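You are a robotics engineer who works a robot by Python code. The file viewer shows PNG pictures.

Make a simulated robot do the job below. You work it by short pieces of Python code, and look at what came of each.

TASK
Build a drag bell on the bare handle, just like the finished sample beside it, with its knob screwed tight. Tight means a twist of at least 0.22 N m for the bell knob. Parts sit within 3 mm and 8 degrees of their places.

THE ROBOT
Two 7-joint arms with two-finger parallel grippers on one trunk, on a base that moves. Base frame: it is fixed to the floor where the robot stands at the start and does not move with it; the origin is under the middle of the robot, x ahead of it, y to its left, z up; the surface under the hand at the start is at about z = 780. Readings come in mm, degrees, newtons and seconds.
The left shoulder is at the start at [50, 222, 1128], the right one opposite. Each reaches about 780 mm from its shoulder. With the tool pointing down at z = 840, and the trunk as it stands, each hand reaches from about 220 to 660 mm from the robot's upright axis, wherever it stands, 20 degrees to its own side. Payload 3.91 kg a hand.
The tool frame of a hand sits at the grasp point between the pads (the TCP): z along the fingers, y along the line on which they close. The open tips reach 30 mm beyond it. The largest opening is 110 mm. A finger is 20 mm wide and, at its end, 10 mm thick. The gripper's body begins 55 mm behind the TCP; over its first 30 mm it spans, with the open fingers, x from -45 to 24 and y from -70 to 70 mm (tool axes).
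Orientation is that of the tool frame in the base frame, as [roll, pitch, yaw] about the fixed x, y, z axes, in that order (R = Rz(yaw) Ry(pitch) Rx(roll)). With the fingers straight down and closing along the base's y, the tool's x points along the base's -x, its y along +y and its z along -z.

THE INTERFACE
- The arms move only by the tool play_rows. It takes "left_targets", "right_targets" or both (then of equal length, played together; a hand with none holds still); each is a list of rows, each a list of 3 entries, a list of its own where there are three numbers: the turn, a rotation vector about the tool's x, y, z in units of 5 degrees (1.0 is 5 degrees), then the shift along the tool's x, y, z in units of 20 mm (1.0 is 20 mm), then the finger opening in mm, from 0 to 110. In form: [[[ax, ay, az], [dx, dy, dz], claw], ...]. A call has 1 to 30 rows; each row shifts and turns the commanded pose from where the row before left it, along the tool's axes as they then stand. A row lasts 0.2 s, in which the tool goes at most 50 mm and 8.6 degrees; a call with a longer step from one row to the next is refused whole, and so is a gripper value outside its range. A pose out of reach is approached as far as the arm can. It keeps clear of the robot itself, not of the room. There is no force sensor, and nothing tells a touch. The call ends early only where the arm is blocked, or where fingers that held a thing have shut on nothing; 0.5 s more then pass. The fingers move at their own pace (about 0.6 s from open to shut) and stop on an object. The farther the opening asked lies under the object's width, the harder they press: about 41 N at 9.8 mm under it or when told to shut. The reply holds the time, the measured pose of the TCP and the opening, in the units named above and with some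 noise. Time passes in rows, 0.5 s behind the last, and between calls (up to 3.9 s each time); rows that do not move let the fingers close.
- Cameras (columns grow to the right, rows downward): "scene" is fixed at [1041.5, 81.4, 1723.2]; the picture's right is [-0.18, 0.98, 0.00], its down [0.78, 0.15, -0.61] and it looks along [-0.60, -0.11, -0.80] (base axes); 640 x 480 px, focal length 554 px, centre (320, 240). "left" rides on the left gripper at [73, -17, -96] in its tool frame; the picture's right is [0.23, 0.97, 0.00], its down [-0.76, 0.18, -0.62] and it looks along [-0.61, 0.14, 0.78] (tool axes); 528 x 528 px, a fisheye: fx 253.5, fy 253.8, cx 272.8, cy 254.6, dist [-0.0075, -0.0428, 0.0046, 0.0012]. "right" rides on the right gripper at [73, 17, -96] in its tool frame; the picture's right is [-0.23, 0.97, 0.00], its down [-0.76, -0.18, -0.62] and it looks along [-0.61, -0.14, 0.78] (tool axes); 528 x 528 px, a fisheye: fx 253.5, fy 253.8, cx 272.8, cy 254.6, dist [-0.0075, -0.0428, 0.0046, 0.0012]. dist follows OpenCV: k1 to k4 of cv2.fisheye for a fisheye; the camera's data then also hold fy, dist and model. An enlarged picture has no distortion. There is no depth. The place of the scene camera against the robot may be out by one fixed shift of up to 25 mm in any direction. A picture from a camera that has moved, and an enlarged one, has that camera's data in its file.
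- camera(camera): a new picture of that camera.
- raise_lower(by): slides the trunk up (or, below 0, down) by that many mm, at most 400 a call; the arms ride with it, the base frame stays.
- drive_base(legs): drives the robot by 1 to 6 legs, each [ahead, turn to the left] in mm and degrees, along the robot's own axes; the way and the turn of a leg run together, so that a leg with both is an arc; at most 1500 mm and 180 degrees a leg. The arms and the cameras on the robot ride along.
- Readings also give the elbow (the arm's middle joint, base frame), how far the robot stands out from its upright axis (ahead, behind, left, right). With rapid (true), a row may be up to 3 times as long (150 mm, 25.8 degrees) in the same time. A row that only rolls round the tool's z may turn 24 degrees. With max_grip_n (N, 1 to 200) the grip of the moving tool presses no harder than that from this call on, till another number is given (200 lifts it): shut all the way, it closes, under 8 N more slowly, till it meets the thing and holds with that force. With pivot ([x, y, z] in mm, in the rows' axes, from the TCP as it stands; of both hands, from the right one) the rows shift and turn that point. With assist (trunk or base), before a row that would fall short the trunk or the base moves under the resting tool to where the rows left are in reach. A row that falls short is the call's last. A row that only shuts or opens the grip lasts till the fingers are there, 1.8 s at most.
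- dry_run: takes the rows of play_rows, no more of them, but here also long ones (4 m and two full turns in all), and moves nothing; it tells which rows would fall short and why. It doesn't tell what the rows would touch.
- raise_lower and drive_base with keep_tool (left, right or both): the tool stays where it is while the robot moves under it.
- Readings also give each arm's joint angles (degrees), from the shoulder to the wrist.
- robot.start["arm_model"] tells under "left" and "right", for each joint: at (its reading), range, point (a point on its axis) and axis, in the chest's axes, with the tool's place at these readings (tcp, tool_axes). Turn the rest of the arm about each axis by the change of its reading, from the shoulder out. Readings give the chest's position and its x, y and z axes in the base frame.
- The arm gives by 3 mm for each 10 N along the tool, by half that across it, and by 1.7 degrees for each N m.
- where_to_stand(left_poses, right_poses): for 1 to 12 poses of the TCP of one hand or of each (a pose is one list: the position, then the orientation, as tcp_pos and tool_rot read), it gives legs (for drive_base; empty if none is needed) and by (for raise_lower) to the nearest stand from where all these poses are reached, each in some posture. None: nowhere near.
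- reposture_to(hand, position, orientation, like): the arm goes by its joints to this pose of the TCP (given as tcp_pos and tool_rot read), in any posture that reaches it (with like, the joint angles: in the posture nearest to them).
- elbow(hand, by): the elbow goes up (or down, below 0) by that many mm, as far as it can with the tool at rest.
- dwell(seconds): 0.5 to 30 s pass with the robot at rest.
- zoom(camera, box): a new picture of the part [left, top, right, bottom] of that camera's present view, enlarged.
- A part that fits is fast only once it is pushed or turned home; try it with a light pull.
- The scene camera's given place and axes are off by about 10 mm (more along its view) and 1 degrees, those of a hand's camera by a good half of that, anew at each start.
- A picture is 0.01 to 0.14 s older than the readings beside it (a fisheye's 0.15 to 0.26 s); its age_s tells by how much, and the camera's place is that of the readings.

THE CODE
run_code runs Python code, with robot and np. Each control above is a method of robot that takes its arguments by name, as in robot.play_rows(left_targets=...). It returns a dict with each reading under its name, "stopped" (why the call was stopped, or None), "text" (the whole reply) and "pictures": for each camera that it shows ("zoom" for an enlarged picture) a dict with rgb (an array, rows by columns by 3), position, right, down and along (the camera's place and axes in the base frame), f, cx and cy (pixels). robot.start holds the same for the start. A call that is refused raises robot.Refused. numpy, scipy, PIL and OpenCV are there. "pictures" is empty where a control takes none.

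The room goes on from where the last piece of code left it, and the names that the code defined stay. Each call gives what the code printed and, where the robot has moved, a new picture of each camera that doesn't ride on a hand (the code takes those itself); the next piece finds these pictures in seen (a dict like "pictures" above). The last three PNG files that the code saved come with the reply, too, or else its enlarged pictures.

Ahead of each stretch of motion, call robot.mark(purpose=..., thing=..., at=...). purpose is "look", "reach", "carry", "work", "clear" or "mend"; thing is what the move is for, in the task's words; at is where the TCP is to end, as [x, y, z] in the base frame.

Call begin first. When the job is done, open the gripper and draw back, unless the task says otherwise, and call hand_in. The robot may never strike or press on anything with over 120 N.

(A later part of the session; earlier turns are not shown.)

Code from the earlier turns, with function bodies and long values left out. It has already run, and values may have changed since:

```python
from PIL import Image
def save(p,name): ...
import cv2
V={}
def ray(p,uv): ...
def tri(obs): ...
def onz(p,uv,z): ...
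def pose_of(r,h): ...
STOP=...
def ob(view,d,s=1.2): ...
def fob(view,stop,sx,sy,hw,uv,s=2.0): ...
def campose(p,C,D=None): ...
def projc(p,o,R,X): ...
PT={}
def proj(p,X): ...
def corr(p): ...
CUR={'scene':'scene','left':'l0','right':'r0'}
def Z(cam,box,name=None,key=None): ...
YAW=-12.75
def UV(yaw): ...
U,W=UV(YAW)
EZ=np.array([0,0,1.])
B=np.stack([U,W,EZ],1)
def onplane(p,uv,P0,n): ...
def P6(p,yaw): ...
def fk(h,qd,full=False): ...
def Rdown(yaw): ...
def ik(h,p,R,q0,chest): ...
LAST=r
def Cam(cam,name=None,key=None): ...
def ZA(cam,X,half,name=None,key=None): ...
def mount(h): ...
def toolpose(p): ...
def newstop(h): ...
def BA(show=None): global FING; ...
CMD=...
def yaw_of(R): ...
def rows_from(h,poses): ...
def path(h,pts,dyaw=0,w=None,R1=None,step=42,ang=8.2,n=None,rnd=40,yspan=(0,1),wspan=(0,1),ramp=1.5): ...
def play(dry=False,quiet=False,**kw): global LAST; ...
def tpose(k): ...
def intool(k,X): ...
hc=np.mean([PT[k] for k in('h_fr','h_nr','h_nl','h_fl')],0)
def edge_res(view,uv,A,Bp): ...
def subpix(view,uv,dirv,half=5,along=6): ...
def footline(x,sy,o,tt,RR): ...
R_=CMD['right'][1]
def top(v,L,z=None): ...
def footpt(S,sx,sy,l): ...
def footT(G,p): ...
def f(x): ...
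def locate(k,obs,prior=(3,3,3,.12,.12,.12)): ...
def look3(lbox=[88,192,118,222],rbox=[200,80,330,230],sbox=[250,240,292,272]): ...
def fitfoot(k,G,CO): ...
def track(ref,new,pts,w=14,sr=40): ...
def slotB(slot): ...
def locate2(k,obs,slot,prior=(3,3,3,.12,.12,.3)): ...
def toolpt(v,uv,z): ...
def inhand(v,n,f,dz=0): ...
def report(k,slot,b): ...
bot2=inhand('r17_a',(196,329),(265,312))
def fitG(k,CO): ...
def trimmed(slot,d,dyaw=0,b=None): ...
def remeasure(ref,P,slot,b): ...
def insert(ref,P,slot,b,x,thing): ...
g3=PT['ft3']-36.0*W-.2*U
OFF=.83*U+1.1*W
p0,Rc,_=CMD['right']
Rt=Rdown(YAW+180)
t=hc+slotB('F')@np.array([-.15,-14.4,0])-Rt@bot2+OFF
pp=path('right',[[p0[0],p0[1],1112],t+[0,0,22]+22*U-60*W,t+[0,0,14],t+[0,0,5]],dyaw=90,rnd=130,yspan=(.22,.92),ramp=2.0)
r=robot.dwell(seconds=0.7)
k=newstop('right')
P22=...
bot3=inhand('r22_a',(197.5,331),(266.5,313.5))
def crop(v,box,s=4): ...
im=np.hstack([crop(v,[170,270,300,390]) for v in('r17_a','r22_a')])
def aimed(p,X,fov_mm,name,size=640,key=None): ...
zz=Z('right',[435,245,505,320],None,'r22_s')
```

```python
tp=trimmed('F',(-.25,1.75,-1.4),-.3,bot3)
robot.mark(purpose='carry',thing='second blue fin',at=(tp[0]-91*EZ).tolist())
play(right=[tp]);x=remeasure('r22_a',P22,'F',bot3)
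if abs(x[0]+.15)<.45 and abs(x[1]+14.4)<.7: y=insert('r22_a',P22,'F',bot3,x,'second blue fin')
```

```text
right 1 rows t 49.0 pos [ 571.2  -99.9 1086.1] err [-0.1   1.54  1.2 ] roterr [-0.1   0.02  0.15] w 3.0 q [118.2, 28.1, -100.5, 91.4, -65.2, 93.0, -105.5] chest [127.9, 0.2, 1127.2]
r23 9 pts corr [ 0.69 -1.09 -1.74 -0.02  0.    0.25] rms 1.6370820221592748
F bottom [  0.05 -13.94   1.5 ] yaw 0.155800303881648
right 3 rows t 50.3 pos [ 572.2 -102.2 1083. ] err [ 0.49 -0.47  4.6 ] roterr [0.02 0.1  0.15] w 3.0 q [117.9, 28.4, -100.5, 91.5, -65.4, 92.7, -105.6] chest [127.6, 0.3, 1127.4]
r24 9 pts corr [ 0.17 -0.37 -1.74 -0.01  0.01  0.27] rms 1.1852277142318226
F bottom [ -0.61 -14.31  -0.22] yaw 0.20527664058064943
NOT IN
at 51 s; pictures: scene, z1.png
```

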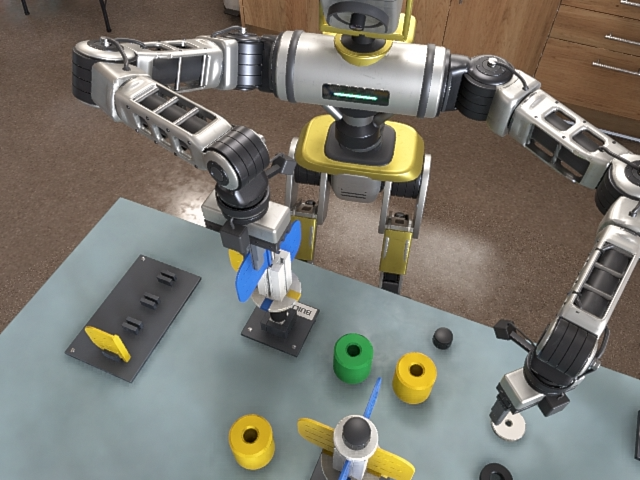

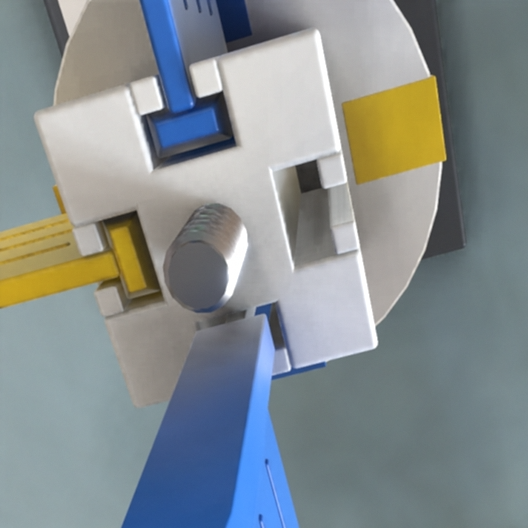

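```python
def insert(ref,P,slot,b,x,thing):
    p,R,_=trimmed(slot,(.05-x[0],(-14.4-x[1])*.5,0));h=x[2]
    robot.mark(purpose='work',thing=thing,at=(p-(h+90)*EZ).tolist())
    play(right=[(p-.4*h*EZ,R,0),(p-(h+1.2)*EZ,R,0),(p-(h+4.5)*EZ,R,0)])
    y=remeasure(ref,P,slot,b)
    if y[2]>-2.8 or LAST['right_tcp_pos'][2]-CMD['right'][0][2]>3: print('NOT IN');return y
    t=CMD['right'][0]-(87.7+y[2])*EZ
    play(right=path('right',[t],step=16)+[(t-2.5*EZ,R,0),(t-5*EZ,R,0)]);robot.dwell(seconds=0.5)
    k=newstop('right');Z('right',[160,70,330,240],'z1.png',k+'_a');Z('scene',[215,215,335,320],'z2.png','s_'+k);save(V[k+'_full'],'z3.png')
tp=trimmed('F',(.45,0,5.7),0,bot3)
robot.mark(purpose='mend',thing='second blue fin',at=tp[0].tolist())
play(right=[tp]);x=remeasure('r22_a',P22,'F',bot3)
if abs(x[0]-.05)<.45 and abs(x[1]+14.4)<.7 and x[2]>.1: y=insert('r22_a',P22,'F',bot3,x,'second blue fin')
```

```text
right 1 rows t 51.5 pos [ 572.  -100.5 1083.7] err [ 0.2   0.79 -0.4 ] roterr [-0.1   0.02  0.15] w 3.0 q [118.0, 28.2, -100.4, 91.4, -65.3, 92.9, -105.5] chest [127.9, 0.3, 1127.1]
r25 9 pts corr [ 0.15  0.31 -1.22 -0.02  0.01  0.29] rms 1.518104708831152
F bottom [ -0.34 -14.16   0.85] yaw 0.305200754698177
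right 3 rows t 52.7 pos [ 571.3 -100.1 1083.1] err [-0.71  0.84  4.35] roterr [0.12 0.07 0.15] w 3.0 q [117.8, 28.2, -100.3, 91.5, -65.5, 92.7, -105.4] chest [127.6, 0.2, 1127.4]
r26 9 pts corr [ 0.86 -0.46 -0.82 -0.02  0.    0.3 ] rms 1.6498349789608973
F bottom [  0.91 -14.71  -0.57] yaw 0.18612313483141918
NOT IN
at 53 s; pictures: scene, z1.png
```

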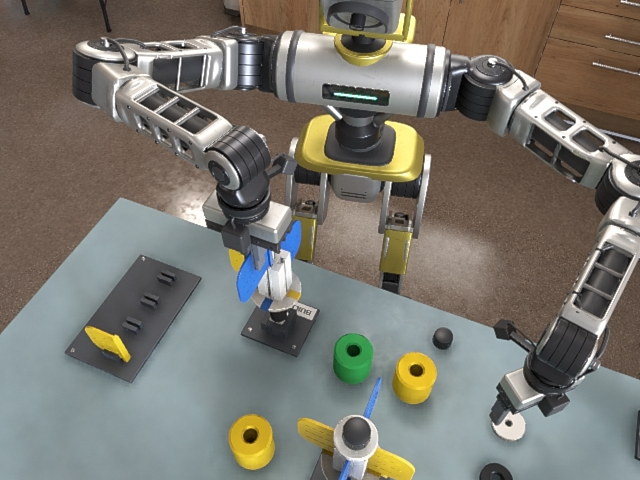

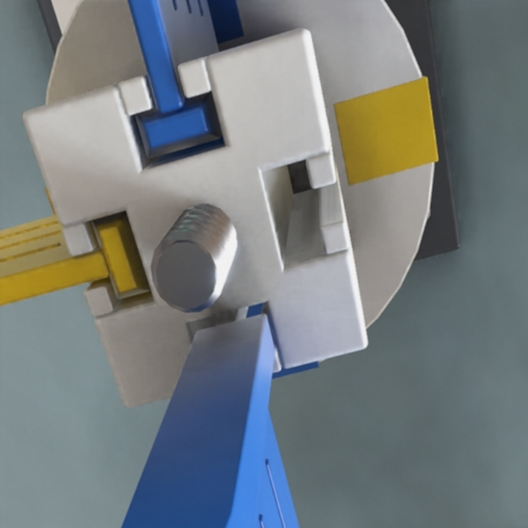

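```python
def insert(ref,P,slot,b,x,thing):
    p,R,_=CMD['right'];h=x[2]
    robot.mark(purpose='work',thing=thing,at=(p-(h+90)*EZ).tolist())
    play(right=[(p-(h*.5+.3)*EZ,R,0),(p-(h+1.3)*EZ,R,0),(p-(h+4.5)*EZ,R,0)])
    y=remeasure(ref,P,slot,b)
    if y[2]>-2.8 or LAST['right_tcp_pos'][2]-CMD['right'][0][2]>3: print('NOT IN');return y
    t=CMD['right'][0]-(87.7+y[2])*EZ
    play(right=path('right',[t],step=16)+[(t-2.5*EZ,R,0),(t-5*EZ,R,0)]);robot.dwell(seconds=0.5)
    k=newstop('right');Z('right',[160,70,330,240],'z1.png',k+'_a');Z('scene',[215,215,335,320],'z2.png','s_'+k);save(V[k+'_full'],'z3.png')
tp=trimmed('F',(-.5,0,5.3),0,bot3)
robot.mark(purpose='mend',thing='second blue fin',at=tp[0].tolist())
play(right=[tp]);x=remeasure('r22_a',P22,'F',bot3)
if abs(x[0]-.05)<.33 and abs(x[1]+14.4)<.7 and x[2]>.1: y=insert('r22_a',P22,'F',bot3,x,'second blue fin')
```

```text
right 1 rows t 53.9 pos [ 571.1 -101.3 1085.7] err [-0.8   0.13  1.65] roterr [-0.08  0.12  0.25] w 3.0 q [117.9, 28.3, -100.2, 91.5, -65.4, 93.1, -105.4] chest [127.9, 0.2, 1127.1]
r27 9 pts corr [ 0.49 -1.02 -1.45 -0.02  0.    0.23] rms 1.4285611848014266
F bottom [ -0.44 -13.84   0.95] yaw 0.14023982152595238
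at 54 s; pictures: scene, z1.png
```

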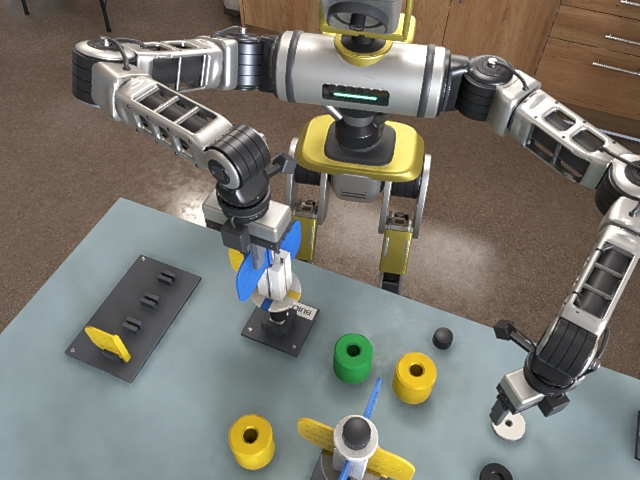

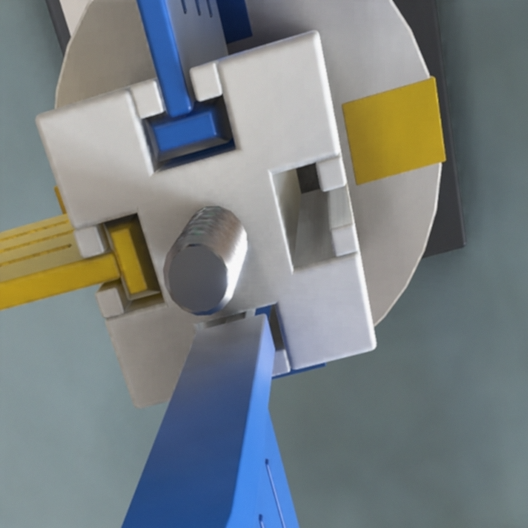

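```python
tp=trimmed('F',(.05,0,-.8),0,bot3)
robot.mark(purpose='work',thing='second blue fin',at=(tp[0]-90*EZ).tolist())
play(right=[tp]);x=remeasure('r22_a',P22,'F',bot3)
if abs(x[0]-.05)<.42 and abs(x[1]+14.4)<.8: y=insert('r22_a',P22,'F',bot3,x,'second blue fin')
```

```text
right 1 rows t 54.9 pos [ 571.3 -101.3 1082.1] err [-0.61  0.08 -1.15] roterr [-0.08  0.12  0.25] w 3.0 q [117.8, 28.3, -100.2, 91.6, -65.5, 93.0, -105.4] chest [128.0, 0.2, 1127.2]
r28 9 pts corr [ 0.05 -0.22 -1.45 -0.01  0.01  0.17] rms 1.5418200551348509
F bottom [ -0.38 -13.86  -0.14] yaw 0.25965802520609316
at 55 s; pictures: scene, z1.png
```

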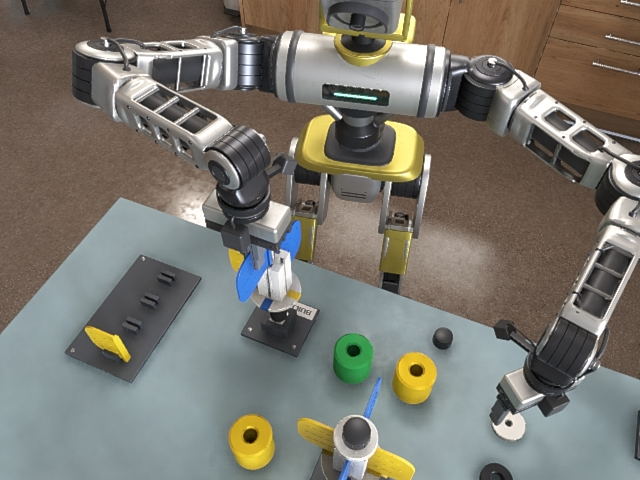

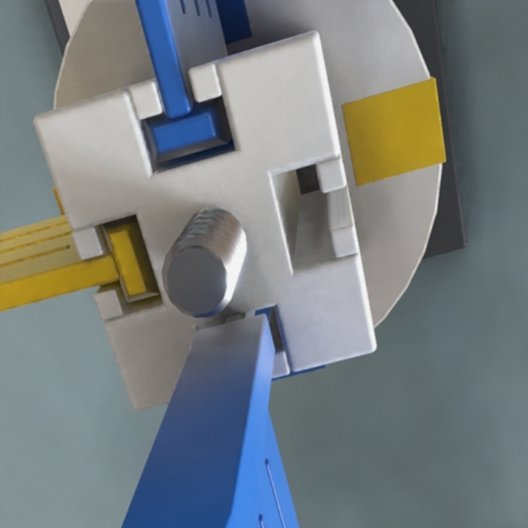

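```python
tp=trimmed('F',(.15,0,0),0,bot3);play(right=[tp]);x[2]=0
y=insert('r22_a',P22,'F',bot3,x,'second blue fin')
```

```text
right 1 rows t 55.7 pos [ 571.3 -101.4 1082. ] err [-0.64 -0.17 -1.25] roterr [-0.05  0.22  0.25] w 3.0 q [117.8, 28.3, -100.2, 91.6, -65.5, 92.9, -105.4] chest [128.0, 0.2, 1127.2]
right 3 rows t 56.7 pos [ 573.  -101.5 1079.2] err [ 1.06 -0.27  0.45] roterr [-0.08  0.12  0.25] w 3.0 q [117.4, 28.3, -100.4, 91.7, -65.9, 92.6, -105.4] chest [128.0, 0.2, 1127.2]
r29 9 pts corr [-0.05 -0.48 -1.51 -0.02  0.01  0.18] rms 1.4992843828211428
F bottom [ -0.05 -14.87  -4.52] yaw 0.16164197351345422
right 9 rows t 59.2 pos [ 572.2 -102.3  993.2] err [ 0.26 -1.07  2.63] roterr [-0.1   0.02  0.15] w 3.0 q [109.9, 29.6, -105.5, 97.8, -73.5, 82.7, -102.3] chest [128.3, -0.6, 1128.2]
at 60 s; pictures: scene, z1.png, z2.png, z3.png
```

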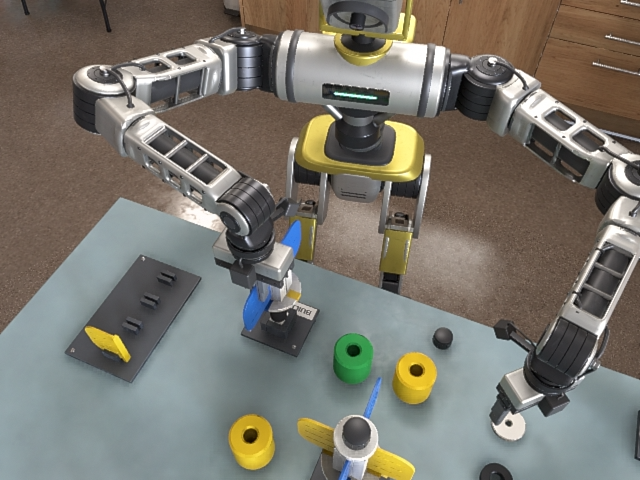

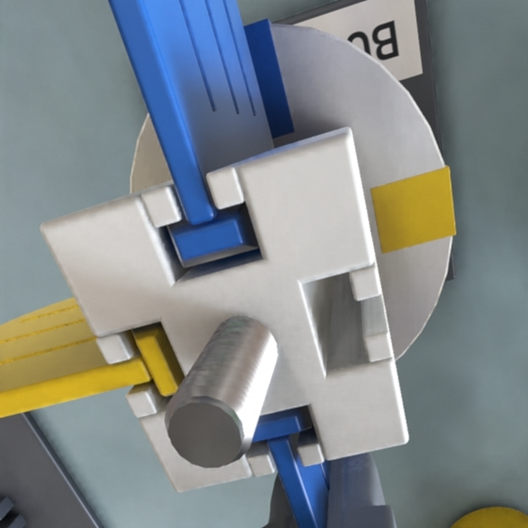

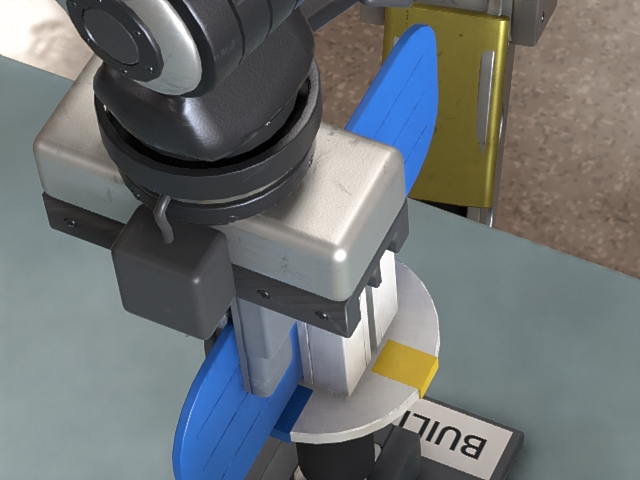

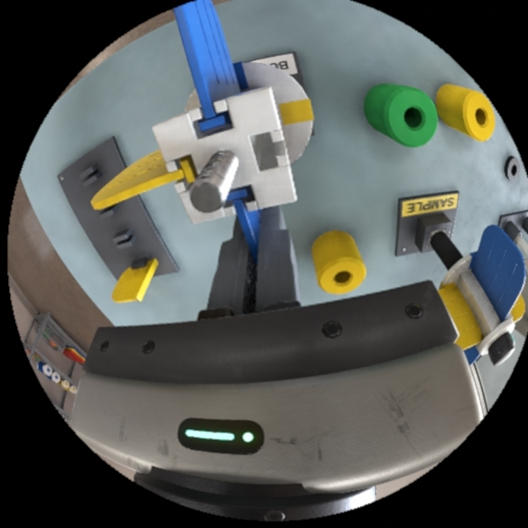

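```python
zz=Z('right',[470,300,528,380],None,CUR['right']+'_s');sm2=aimed(zz,np.array([786,85,1005.]),130,'z2.png')
p0,Rc,_=CMD['right'];p0=p0.copy();p0[2]=993.3
robot.mark(purpose='clear',thing='second blue fin',at=(p0+70*EZ).tolist())
play(right=[(p0,Rc,0),(p0,Rc,32)])
g4=PT['ft4']-36.0*W-.1*U;g4[2]=867.5
robot.mark(purpose='reach',thing='second yellow fin',at=g4.tolist())
pp=path('right',[p0+95*EZ,g4+[0,0,130],g4],rnd=45,dyaw=-90,R1=R_,yspan=(.15,.8))
r=play(right=pp);r=robot.dwell(seconds=0.5)
k=newstop('right');print(k,STOP[k][0])
Z('right',[170,120,330,300],'z1.png',k+'_a');
```

```text
right 2 rows t 60.4 pos [572.  -99.3 993. ] err [ 0.06  1.93 -0.3 ] roterr [-0.1   0.02  0.25] w 32.0 q [109.9, 29.5, -105.4, 97.8, -73.6, 82.7, -102.1] chest [128.5, -0.6, 1128.0]
right 18 rows t 64.4 pos [ 638.5 -383.8  867.6] err [-1.32  0.44  0.1 ] roterr [0.14 0.17 0.35] w 32.0 q [100.2, 52.2, -121.2, 73.2, -76.4, 70.1, -60.6] chest [127.3, 0.1, 1126.7]
r31 [ 638.58 -385.29  867.6 ]
at 65 s; pictures: scene, z2.png, z1.png
```

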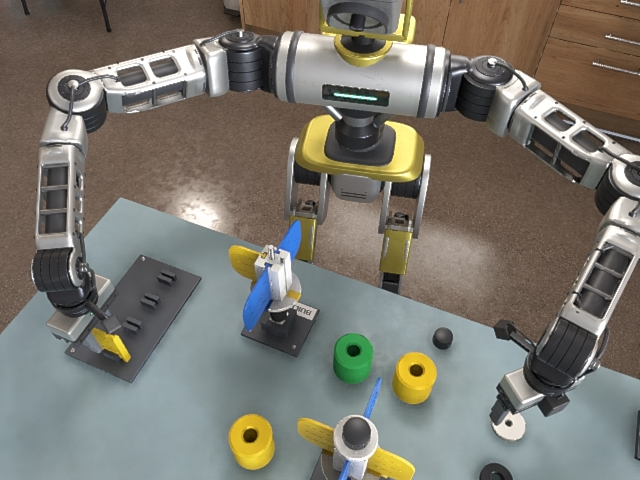

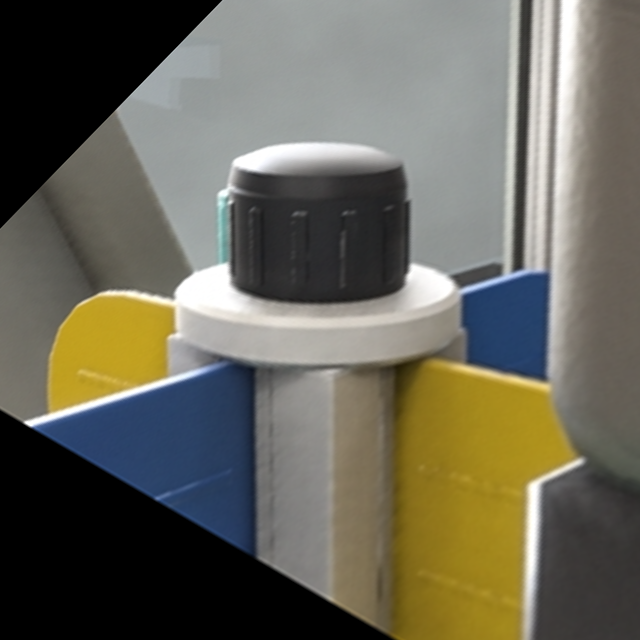

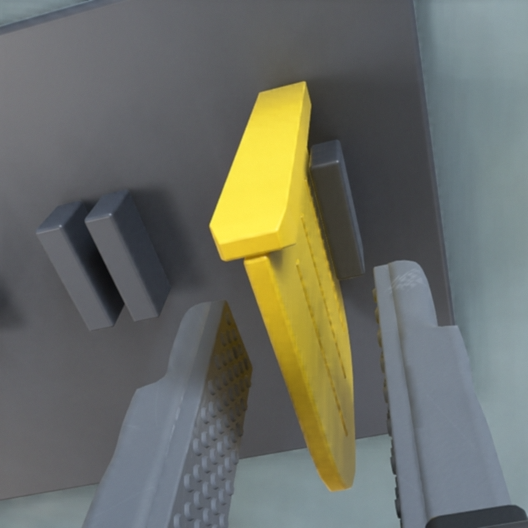

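```python
p0,Rc,_=CMD['right'];p0=p0+1.2*U+.4*W
r=play(right=[(p0,Rc,20),(p0,Rc,0)])
assert 2<r['right_width']<6
Rt=Rdown(YAW-90-.3);t=hc+slotB('L')@np.array([.05,-14.4,0])-Rt@bot2+.5*U+1.0*W;t[2]=1086.0
pp=path('right',[[p0[0],p0[1],1130],t+[0,0,47]+5*W,t+[0,0,5]],dyaw=-180,R1=Rt,rnd=130,yspan=(.14,.92),ramp=2.0,ang=8.5)
pp.append((t,pp[-1][1],0))
print(np.array([np.r_[(x[0]-hc)@B,yaw_of(x[1]),(x[0]+x[1]@bot2-hc)@B] for x in pp]));play(right=pp,dry=True)
print(robot.dry_run(right_targets=rows_from('right',pp[1::2]+[pp[-1]]))['text'])
```

```text
right 2 rows t 65.5 pos [ 639.6 -383.9  868.5] err [-1.48  0.21  1.  ] roterr [ 0.24  0.15 -0.15] w 3.0 q [100.1, 51.9, -121.0, 72.7, -76.3, 70.3, -60.4] chest [127.3, -0.0, 1126.8]
[[ 180.99 -260.11 -127.36   77.25  181.3  -223.03 -206.46]
 [ 180.99 -260.11 -108.37   77.25  181.3  -223.03 -187.47]
 [ 180.99 -260.11  -86.03   77.25  181.3  -223.03 -165.13]
 [ 180.99 -260.11  -63.69   77.25  181.3  -223.03 -142.79]
 [ 180.99 -260.11  -41.35   74.18  183.29 -223.1  -120.45]
 [ 180.99 -260.11  -19.01   65.74  188.69 -223.84  -98.11]
 [ 180.85 -259.86    3.32   57.31  193.79 -225.11  -75.78]
 [ 180.02 -258.39   25.57   48.87  197.91 -225.92  -53.53]
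 [ 177.85 -254.55   47.43   40.43  200.31 -225.06  -31.67]
 [ 174.01 -247.78   68.31   32.    200.55 -221.9   -10.79]
 [ 168.28 -237.67   87.31   23.56  198.33 -215.97    8.21]
 [ 160.44 -223.84  102.88   15.13  193.35 -206.78   23.78]
 [ 151.04 -207.27  114.4     6.69  186.1  -195.22   35.3 ]
 [ 140.73 -189.08  122.11   -1.75  177.18 -182.31   43.01]
 [ 129.94 -170.06  126.48  -10.18  166.99 -168.7    47.38]
 [ 118.96 -150.69  128.15  -18.62  155.81 -154.79   49.05]
 [ 107.95 -131.26  128.54  -27.06  143.8  -140.72   49.44]
 [  96.93 -111.83  128.72  -35.49  131.   -126.45   49.62]
 [  85.91  -92.4   128.9   -43.93  117.47 -111.85   49.8 ]
 [  74.9   -72.96  129.09  -52.36  103.26  -96.84   49.99]
 [  63.88  -53.53  129.27  -60.8    88.43  -81.31   50.17]
 [  52.86  -34.09  129.45  -69.24   73.07  -65.17   50.35]
 [  41.84  -14.66  129.64  -77.67   57.28  -48.37   50.54]
 [  30.83    4.77  129.82  -86.11   41.15  -30.83   50.72]
 [  19.81   24.21  130.    -94.55   24.79  -12.53   50.9 ]
 [   8.78   43.61  129.76 -102.98    8.32    6.54   50.66]
 [   1.19   55.21  114.96 -103.05    0.69   18.14   35.86]
 [   0.95   53.39   96.08 -103.05    0.45   16.32   16.98]
 [   0.95   52.47   88.32 -103.05    0.45   15.4     9.22]
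 [   0.95   52.47   83.32 -103.05    0.45   15.4     4.22]]
30 every row is in reach
every row is in reach
at 66 s; pictures: scene
```

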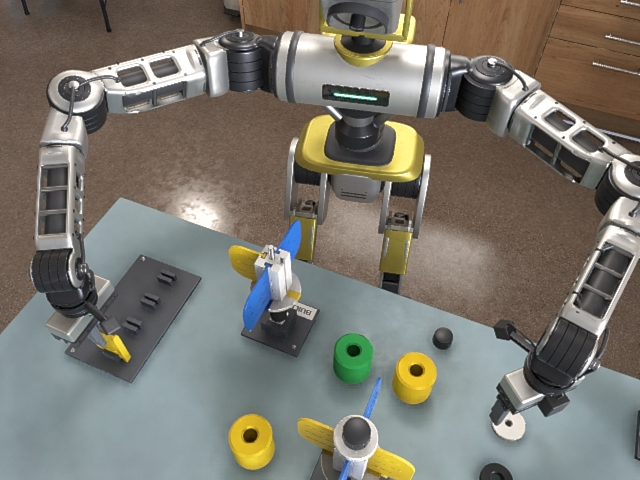

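```python
robot.mark(purpose='carry',thing='second yellow fin',at=t.tolist())
r=play(right=pp);r=robot.dwell(seconds=0.7)
k=newstop('right');print(k,STOP[k][0])
Z('right',[210,85,310,185],'z1.png',k+'_a');Z('scene',[250,212,322,272],'z3.png','s_'+k)
im=np.hstack([crop(v,[170,270,300,390]) for v in('r17_a',k+'_a')]);Image.fromarray(im).save('z2.png')
```

```text
right 30 rows t 71.9 pos [ 534.6  -39.3 1086. ] err [0.14 0.21 0.  ] roterr [ 0.1  -0.02  0.15] w 3.0 q [140.3, 12.4, -125.5, 94.4, -40.1, 72.8, 160.9] chest [128.9, -1.4, 1128.0]
r32 [ 534.49  -38.64 1085.54]
at 73 s; pictures: scene, z1.png, z3.png, z2.png
```

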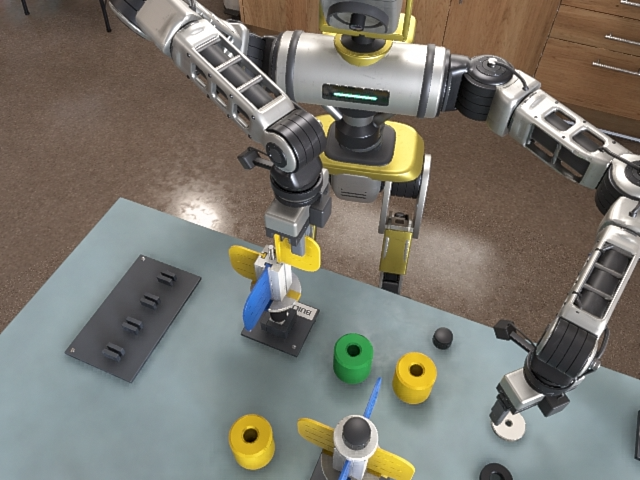

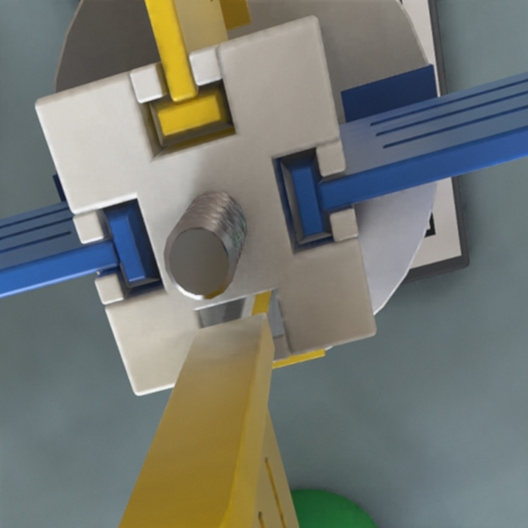

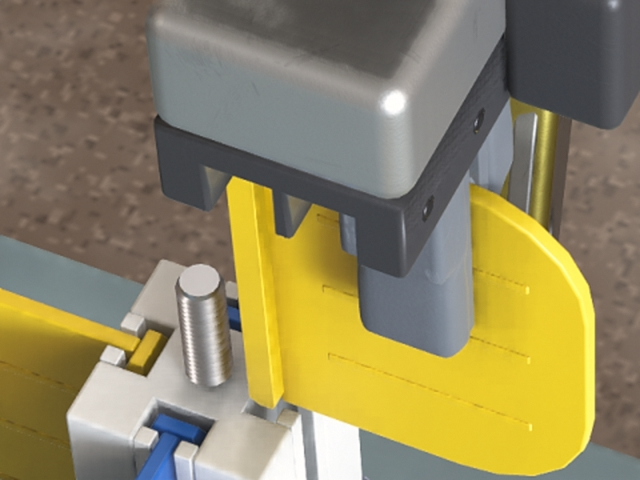

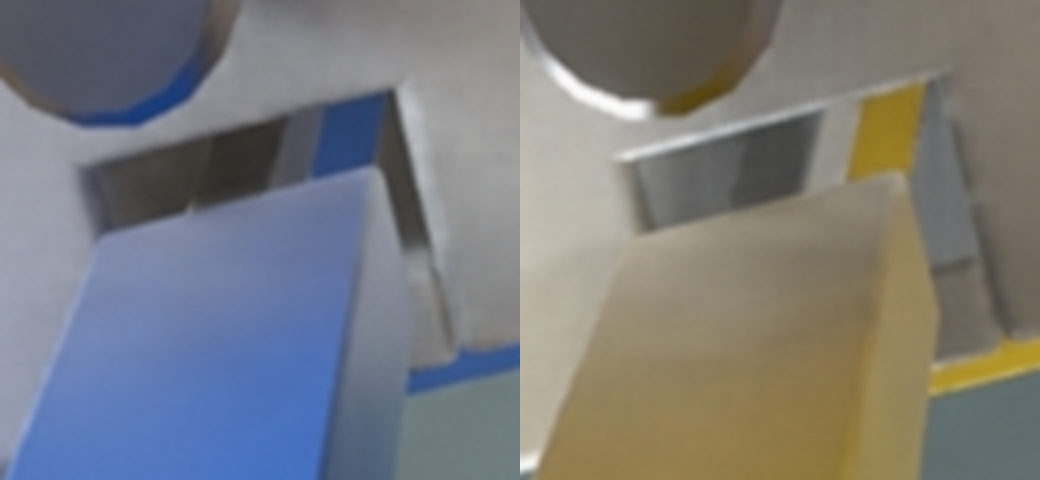

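```python
P32={'h_nl':(34,101),'h_fl':(316,13),'h_fr':(376,335),'h_nr':(135,396),'sL_n':(153,158),'sL_f':(237,134),'sF_l':(270,157),'sF_r':(292,254),'sR_f':(276,288),'sR_n':(194,309),'sN_r':(165,288)}
locate2('r32',{'r32_a':P32},'L');bot4=inhand('r32_a',(197.3,330),(266.2,312.7));print(bot4);x=report('r32','L',bot4)
tp=trimmed('L',(.05-x[0],-14.4-x[1],.9-x[2]),0,bot4)
print(robot.dry_run(right_targets=rows_from('right',[tp,(tp[0]-95*EZ,tp[1],0)]))['text'])
robot.mark(purpose='carry',thing='second yellow fin',at=(tp[0]-91*EZ).tolist())
play(right=[tp]);x=remeasure('r32_a',P32,'L',bot4)
if abs(x[0]-.05)<.35 and abs(x[1]+14.4)<.7 and x[2]>0: y=insert('r32_a',P32,'L',bot4,x,'second yellow fin')
```

```text
r32 11 pts corr [ 0.14 -1.   -0.93 -0.02 -0.01  0.18] rms 1.1022473416519047
[36.9   0.47 79.1 ]
L bottom [ -0.73 -15.5    2.82] yaw 0.030932286046478907
every row is in reach
right 1 rows t 73.1 pos [ 534.6  -40.2 1084.3] err [1.15 0.21 0.22] roterr [ 0.1  -0.02  0.15] w 3.0 q [140.3, 12.7, -125.6, 95.1, -40.3, 72.4, 161.1] chest [129.0, -1.6, 1128.0]
r33 9 pts corr [ 0.47 -1.12 -1.29 -0.01 -0.    0.1 ] rms 1.7436373243792962
L bottom [  0.37 -14.03   0.87] yaw 0.004224617002066111
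right 3 rows t 74.5 pos [ 533.6  -40.7 1079.6] err [ 0.15 -0.29  0.88] roterr [ 0.1  -0.02  0.15] w 3.0 q [140.0, 12.6, -125.9, 95.5, -40.6, 71.7, 161.2] chest [129.0, -1.5, 1128.0]
r34 9 pts corr [ 0.16 -0.78 -0.97 -0.02 -0.01  0.15] rms 2.194114635526144
L bottom [  0.2  -13.84  -3.43] yaw 0.047766281390522636
right 9 rows t 77.1 pos [533.2 -40.2 993.1] err [-0.25  0.21  3.65] roterr [-0.16 -0.27  0.15] w 3.0 q [133.2, 9.8, -131.3, 101.2, -47.2, 58.9, 165.6] chest [128.5, -1.3, 1128.2]
at 78 s; pictures: scene, z1.png, z2.png, z3.png
```

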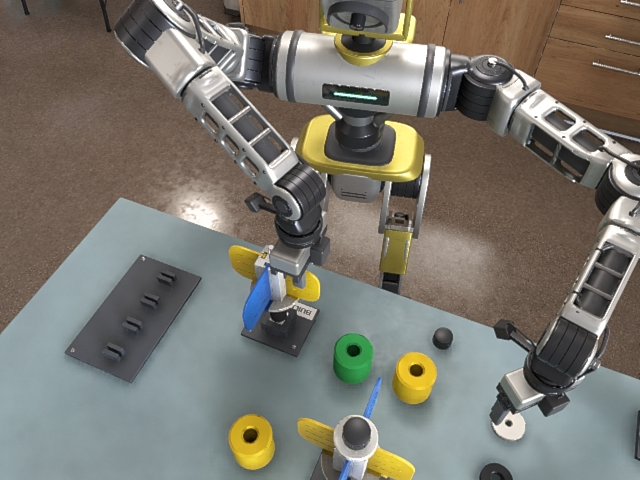

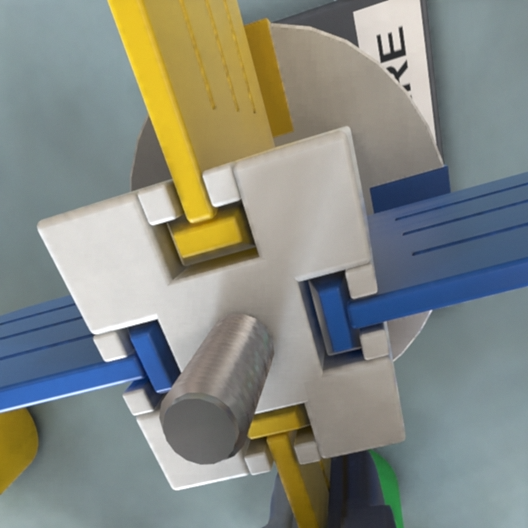

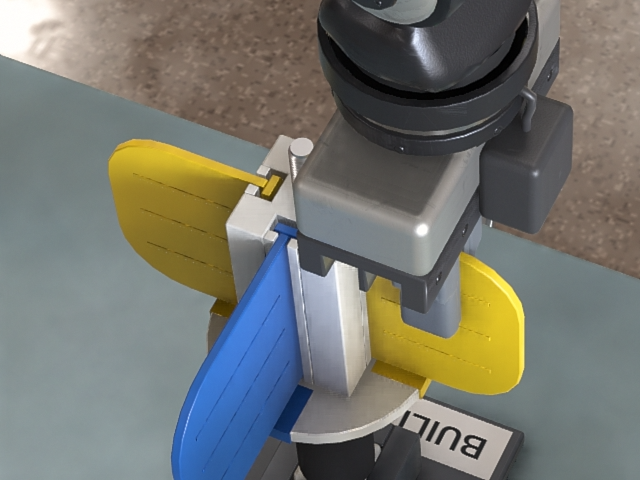

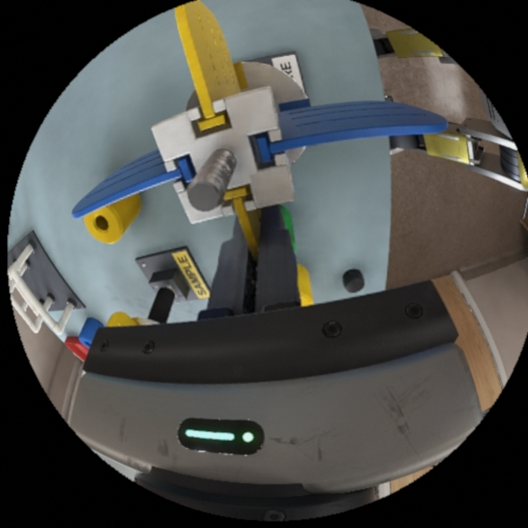

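```python
kl=newstop('left');print(kl,STOP[kl][0],CMD['left'][0]);save(V[kl+'_full'],'z1.png')
ZA('left',PT['cap'],55,'z2.png',kl+'_a');print(proj(kl+'_a',PT['cap']))
Z('scene',[478,400,538,446],'z3.png','s_cap');print(proj('s_cap',PT['cap']),PT['cap'])
```

```text
l15 [638.84 342.99 879.98] [641.51 342.25 880.  ]
[[264.45 286.28]]
[[327.1  243.32]] [641.51 342.25 787.83]
at 78 s; pictures: z1.png, z2.png, z3.png
```

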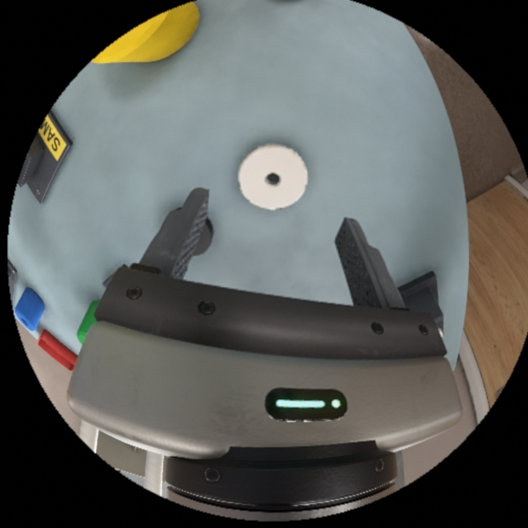

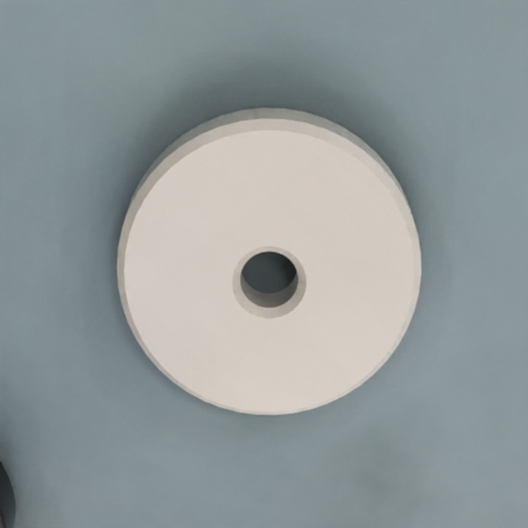

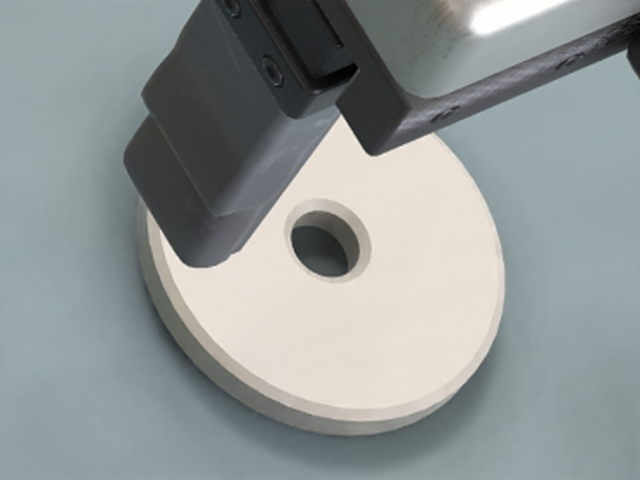

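```python
X,e=tri([(corr('l15_a'),(269.5,282)),(corr('s_cap'),(328,240.5))]);print(X,e)
X2,e=tri([(corr('l15_a'),(269.5,282)),(corr('s_cap'),(328,240.5)),(corr('l0_parts'),(349.5,360)),(corr('r1_parts'),(316,348))]);print(X2,e)
for z in (788,790):
  for v,L in(('l15_a',[(117,275),(422,262),(233,282),(306,282),(240,278),(298,278)]),('s_cap',[(135,235),(505,285)])):
    P_=[onz(corr(v),uv,z-1.5) for uv in L];print(z,v,[np.linalg.norm(P_[i]-P_[i+1]).round(2) for i in range(0,len(P_),2)])
# sample dims
for n,uv in {'capL':(175,310),'capR':(462,308),'hubL':(167,338),'hubR':(467,332),'knobL':(229,240),'knobR':(410,240),'knob top':(319,142)}.items():
    o,d=ray(sm2,uv);c0=np.array([786,85,1005.]);nn=sm2['along']*[1,1,0];nn/=np.linalg.norm(nn);Xp=o+d*((c0-o)@nn)/(d@nn);print(n,(Xp-c0)@sm2['right'],Xp[2])
for n,uv,rad in [('cap front bottom',(319,366),29),('cap front cham',(319,328),29),('cap front top',(319,317),27.5),('knob front bottom',(319,301),17.5),('knob front shoulder',(319,198),17.7),('knob front dome',(319,177),16.5)]:
    o,d=ray(sm2,uv);Xp=o+d*((c0-rad*nn-o)@nn)/(d@nn);print(n,Xp[2])
print([ (k,PT[k][2].round(1)) for k in('rc_nl','bc_fl','lab_nl','green','yellow')])
```

```text
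[640.55 342.69 786.71] [0.03, 0.03]
[640.92 342.25 788.03] [0.72, 0.19, 0.45, 0.3]
788 l15_a [np.float64(58.11), np.float64(14.01), np.float64(11.1)]
788 s_cap [np.float64(60.04)]
790 l15_a [np.float64(57.52), np.float64(13.87), np.float64(10.99)]
790 s_cap [np.float64(59.92)]
capL -29.404774047954643 1007.0978222049318
capR 28.786947944497257 1007.5165603968118
hubL -31.170382529448332 1001.2064829527026
hubR 29.918409641960363 1002.4734886754145
knobL -18.244377771444913 1021.5919138703907
knobR 18.04389010362689 1021.5919138703907
knob top -0.19734880706280175 1041.3390309228591
cap front bottom 1003.8335698855861
cap front cham 1011.1510769149683
cap front top 1012.8579937661356
knob front bottom 1013.3941933466731
knob front shoulder 1033.4121776738732
knob front dome 1037.195738146646
[('rc_nl', np.float64(783.4)), ('bc_fl', np.float64(785.0)), ('lab_nl', np.float64(785.6)), ('green', np.float64(847.4)), ('yellow', np.float64(847.2))]
at 78 s; pictures: none, as the robot has not moved
```

```python
p0,Rc,_=CMD['right'];p0=p0.copy();p0[2]=993.3
park=hc+10*U-255*W;park[2]=1000
robot.mark(purpose='clear',thing='second yellow fin',at=park.tolist())
play(right=[(p0,Rc,0),(p0,Rc,32)])
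pp=path('right',[p0+115*EZ,park+[0,0,105]+100*W,park],rnd=40,dyaw=90,yspan=(.2,1))
print(np.array([np.r_[(x[0]-hc)@B,yaw_of(x[1])] for x in pp]))
gc=CMD['left'][0]+[1.7,-.3,0];gc[2]=811.5
pl_=path('left',[gc],step=16)
robot.mark(purpose='reach',thing='white cap',at=gc.tolist())
r=play(right=pp,left=pl_);robot.dwell(seconds=.5)
kl=newstop('left');k=newstop('right');print(kl,STOP[kl][0])
Z('left',[165,140,385,330],'z1.png',kl+'_a');Z('scene',[465,385,555,453],'z2.png','s_'+kl);save(V[k+'_full'],'z3.png')
```

```text
right 2 rows t 78.4 pos [533.1 -40.  992.4] err [-0.35  0.41 -0.9 ] roterr [-0.24 -0.15  0.15] w 32.3 q [133.2, 10.0, -131.4, 101.3, -47.1, 59.0, 165.5] chest [129.0, -1.5, 1128.0]
[[   0.17   51.37    4.59 -103.05]
 [   0.17   51.37   36.83 -103.05]
 [   0.18   51.21   69.07 -103.05]
 [   0.77   38.78   97.64  -97.7 ]
 [   2.23    8.08  104.93  -89.58]
 [   3.76  -24.12  104.41  -81.47]
 [   5.3   -56.32  103.9   -73.36]
 [   6.83  -88.52  103.38  -65.24]
 [   8.36 -120.72  102.68  -57.13]
 [   9.52 -151.88   95.18  -49.02]
 [   9.99 -178.52   77.35  -40.9 ]
 [  10.   -200.89   54.13  -32.79]
 [  10.   -223.13   30.78  -24.68]
 [  10.   -245.36    7.44  -16.57]
 [  10.   -255.     -2.68  -13.05]]
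left 15 rows t 81.9 pos [645.2 344.1 810.8] err [ 1.99  2.15 -0.7 ] roterr [-0.02  0.22  0.2 ] w 82.9 q [78.8, 49.1, -96.7, 71.8, 87.7, -73.4, 55.6] chest [127.6, 1.1, 1129.0]
right 15 rows t 81.9 pos [ 475.  -342.5 1000.8] err [-0.43 -1.1   0.8 ] roterr [ 0.19 -0.05 -0.15] w 32.3 q [135.5, 78.6, -126.9, 120.5, -78.8, 92.5, 52.6] chest [127.6, 1.1, 1129.0]
l16 [645.45 342.08 811.99]
at 82 s; pictures: scene, z1.png, z2.png, z3.png
```

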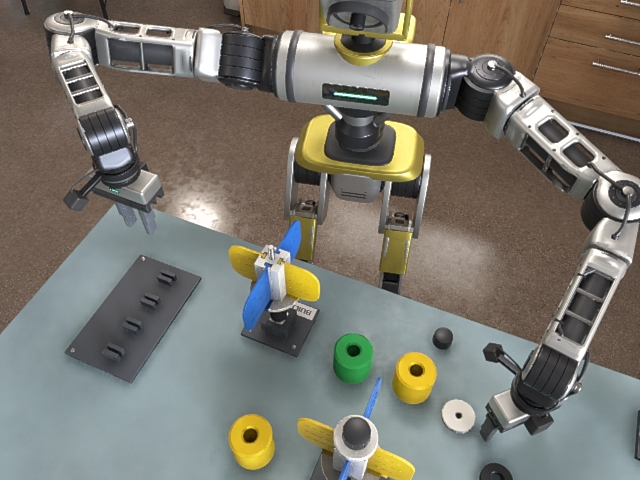

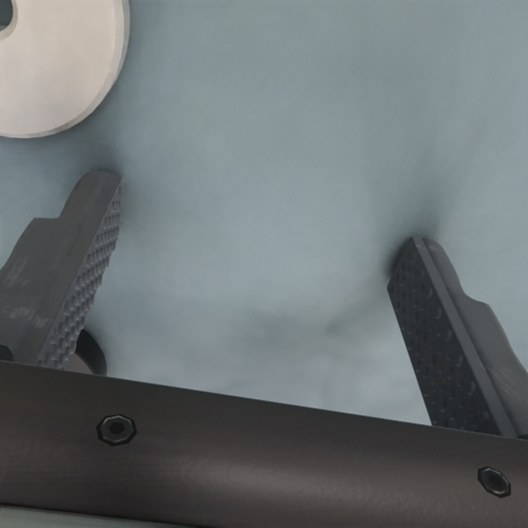

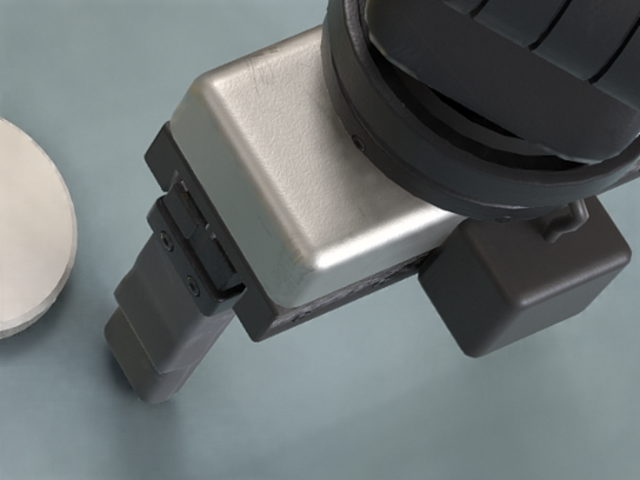

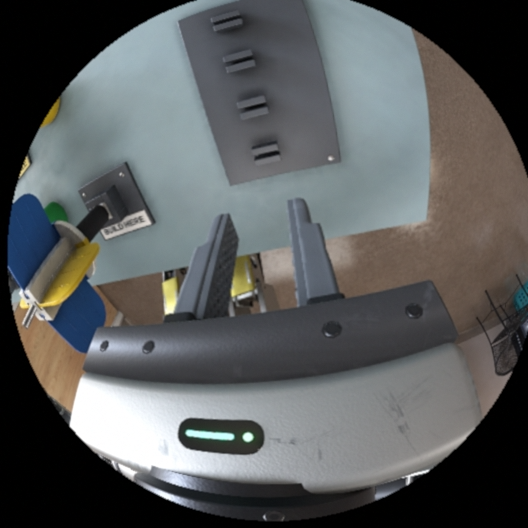

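```python
s1=Cam('scene',None,'s_full1')
d=np.abs(cv2.GaussianBlur(s1['rgb'],(3,3),0).astype(int)-cv2.GaussianBlur(V['s_full0']['rgb'],(3,3),0).astype(int)).max(2)
Image.fromarray(np.clip(d*4,0,255).astype(np.uint8)).save('z3.png')
kl=newstop('left');print(kl,STOP[kl][0]);print(LAST['text'])
Xc=onz(corr(s1),(458,416),787.5);print(Xc)
ZA('left',Xc,80,'z1.png',kl+'_a');ZA('scene',Xc,30,'z2.png','s_cap2');
```

```text
l17 [645.45 342.08 811.99]
clock: 81.9
left_tcp_pos: [645.2, 344.1, 810.8]
left_tool_rot: [179.9, -0.2, -147.8]
left_width: 82.9
left_joint angles: [78.8, 49.1, -96.7, 71.8, 87.7, -73.4, 55.6]
left_elbow: [382.9, 433.3, 1086.2]
right_tcp_pos: [475.0, -342.5, 1000.8]
right_tool_rot: [-179.8, 0.0, -13.2]
right_width: 32.3
right_joint angles: [135.5, 78.6, -126.9, 120.5, -78.8, 92.5, 52.6]
right_elbow: [238.2, -508.7, 1174.6]
left joints allow a turn about the tool's z of: [220.0, -110.0]
right joints allow a turn about the tool's z of: [120.0, -220.0]
trunk travel left (down, up): [-370.0, 112.0]
robot x, y, heading: [127.8, -2.4, 0.2]
stands out: [566.0, 293.0, 496.0, 577.0]
chest position: [127.6, 1.1, 1129.0]
chest axes: [[1.0, 0.0015, 0.0], [-0.0015, 1.0, -0.0001], [0.0, 0.0001, 1.0]]
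[644.22 255.89 787.5 ]
at 82 s; pictures: z3.png, z1.png, z2.png
```

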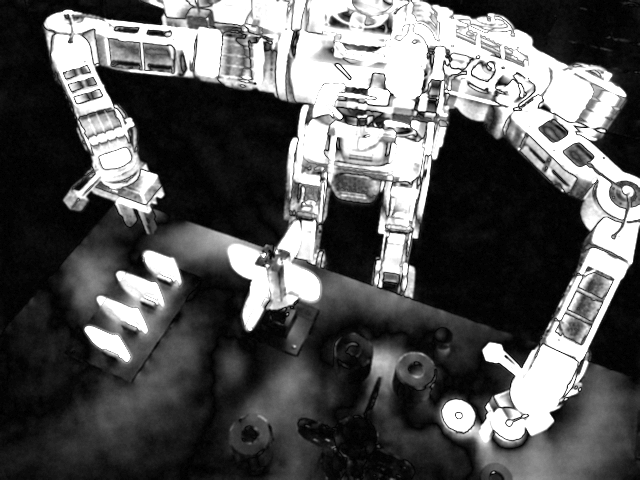

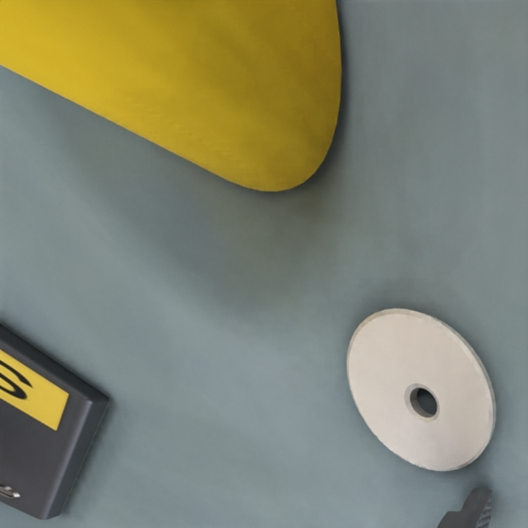

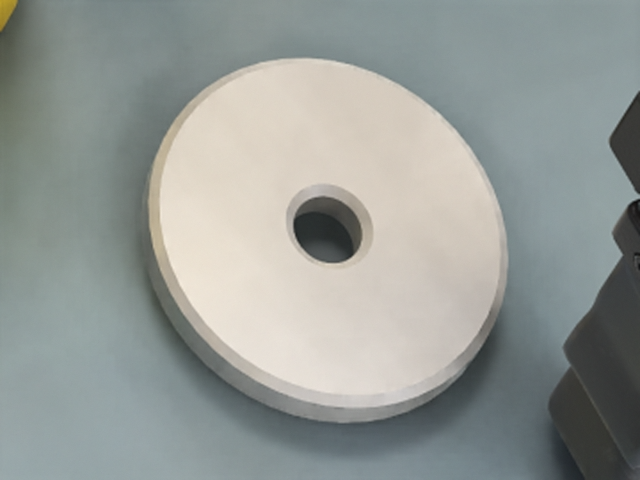

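```python
Xc,e=tri([(corr('l17_a'),(422,401.5)),(corr('s_cap2'),(329.5,226))]);print(Xc,e)
def circle_edges(view,c,rad,angs,half=5,nrm=EZ):
    a=np.cross(nrm,[1,0,0]);a/=np.linalg.norm(a);b_=np.cross(nrm,a);out=[]
    for t in np.radians(angs):
        P_=[c+rad*(-b_*np.cos(s)+a*np.sin(s)) for s in(t,t+.01)];u0,u1=proj(view,np.array(P_));uv,g=subpix(view,u0,u1-u0,half,2);out.append(uv)
    return np.array(out)
def fitcirc(P):
    A=np.c_[2*P[:,:2],np.ones(len(P))];s=np.linalg.lstsq(A,(P[:,:2]**2).sum(1),rcond=None)[0];return s[:2],np.sqrt(s[2]+s[0]**2+s[1]**2)
for v,c in(('l17_a',Xc),('s_cap2',Xc),('l15_a',X)):
    E_=circle_edges(v,c,27.5,range(0,360,15),3);print(v,fitcirc(np.array([onz(corr(v),uv,c[2]) for uv in E_])))
print(intool('l17',Xc),intool('l15',X))
ZA('scene',STOP['l17'][0]+STOP['l17'][1]@[0,-46,30],14,'z1.png');
```

```text
[643.64 256.62 790.54] [0.21, 0.21]
l17_a (array([643.6 , 256.78]), np.float64(28.20877804680109))
s_cap2 (array([643.64, 256.74]), np.float64(27.469106816361887))
l15_a (array([640.73, 342.65]), np.float64(27.66164603150683))
[ 46.86 -71.47  21.53] [-1.47 -1.28 93.27]
at 82 s; pictures: z1.png
```

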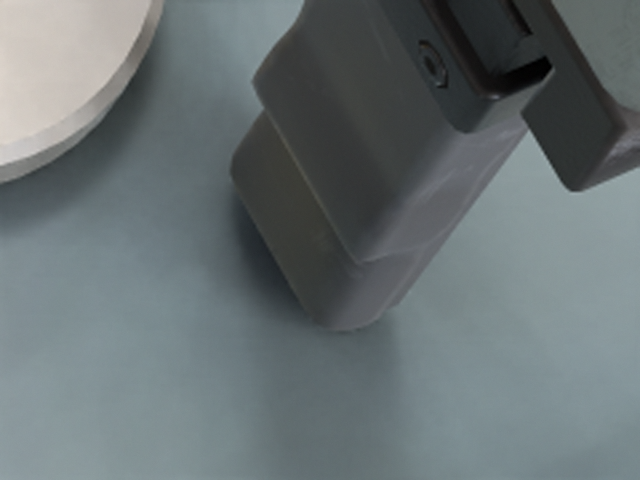

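```python
p0,Rl,_=CMD['left'];gc=np.array([645.6,255.9,828])
pl_=path('left',[p0+42*EZ,gc+26*EZ,gc],rnd=22,step=22,ramp=2)
robot.mark(purpose='mend',thing='white cap',at=[645.6,255.9,813.5])
r=play(left=pl_);robot.dwell(seconds=.7)
kl=newstop('left');print(kl,STOP[kl][0])
Z('left',[175,130,375,320],'z1.png',kl+'_a');Z('scene',[415,375,505,443],'z2.png','s_'+kl);print(proj(kl+'_a',Xc))
```

```text
left 9 rows t 84.8 pos [646.5 255.6 829.3] err [ 0.9 -0.3  1.3] roterr [-0.02  0.22  0.2 ] w 82.9 q [80.9, 41.7, -96.6, 77.3, 86.1, -76.3, 68.5] chest [127.6, 1.1, 1129.2]
l18 [645.22 255.54 829.56]
[[270.87 244.73]]
at 86 s; pictures: scene, z1.png, z2.png
```

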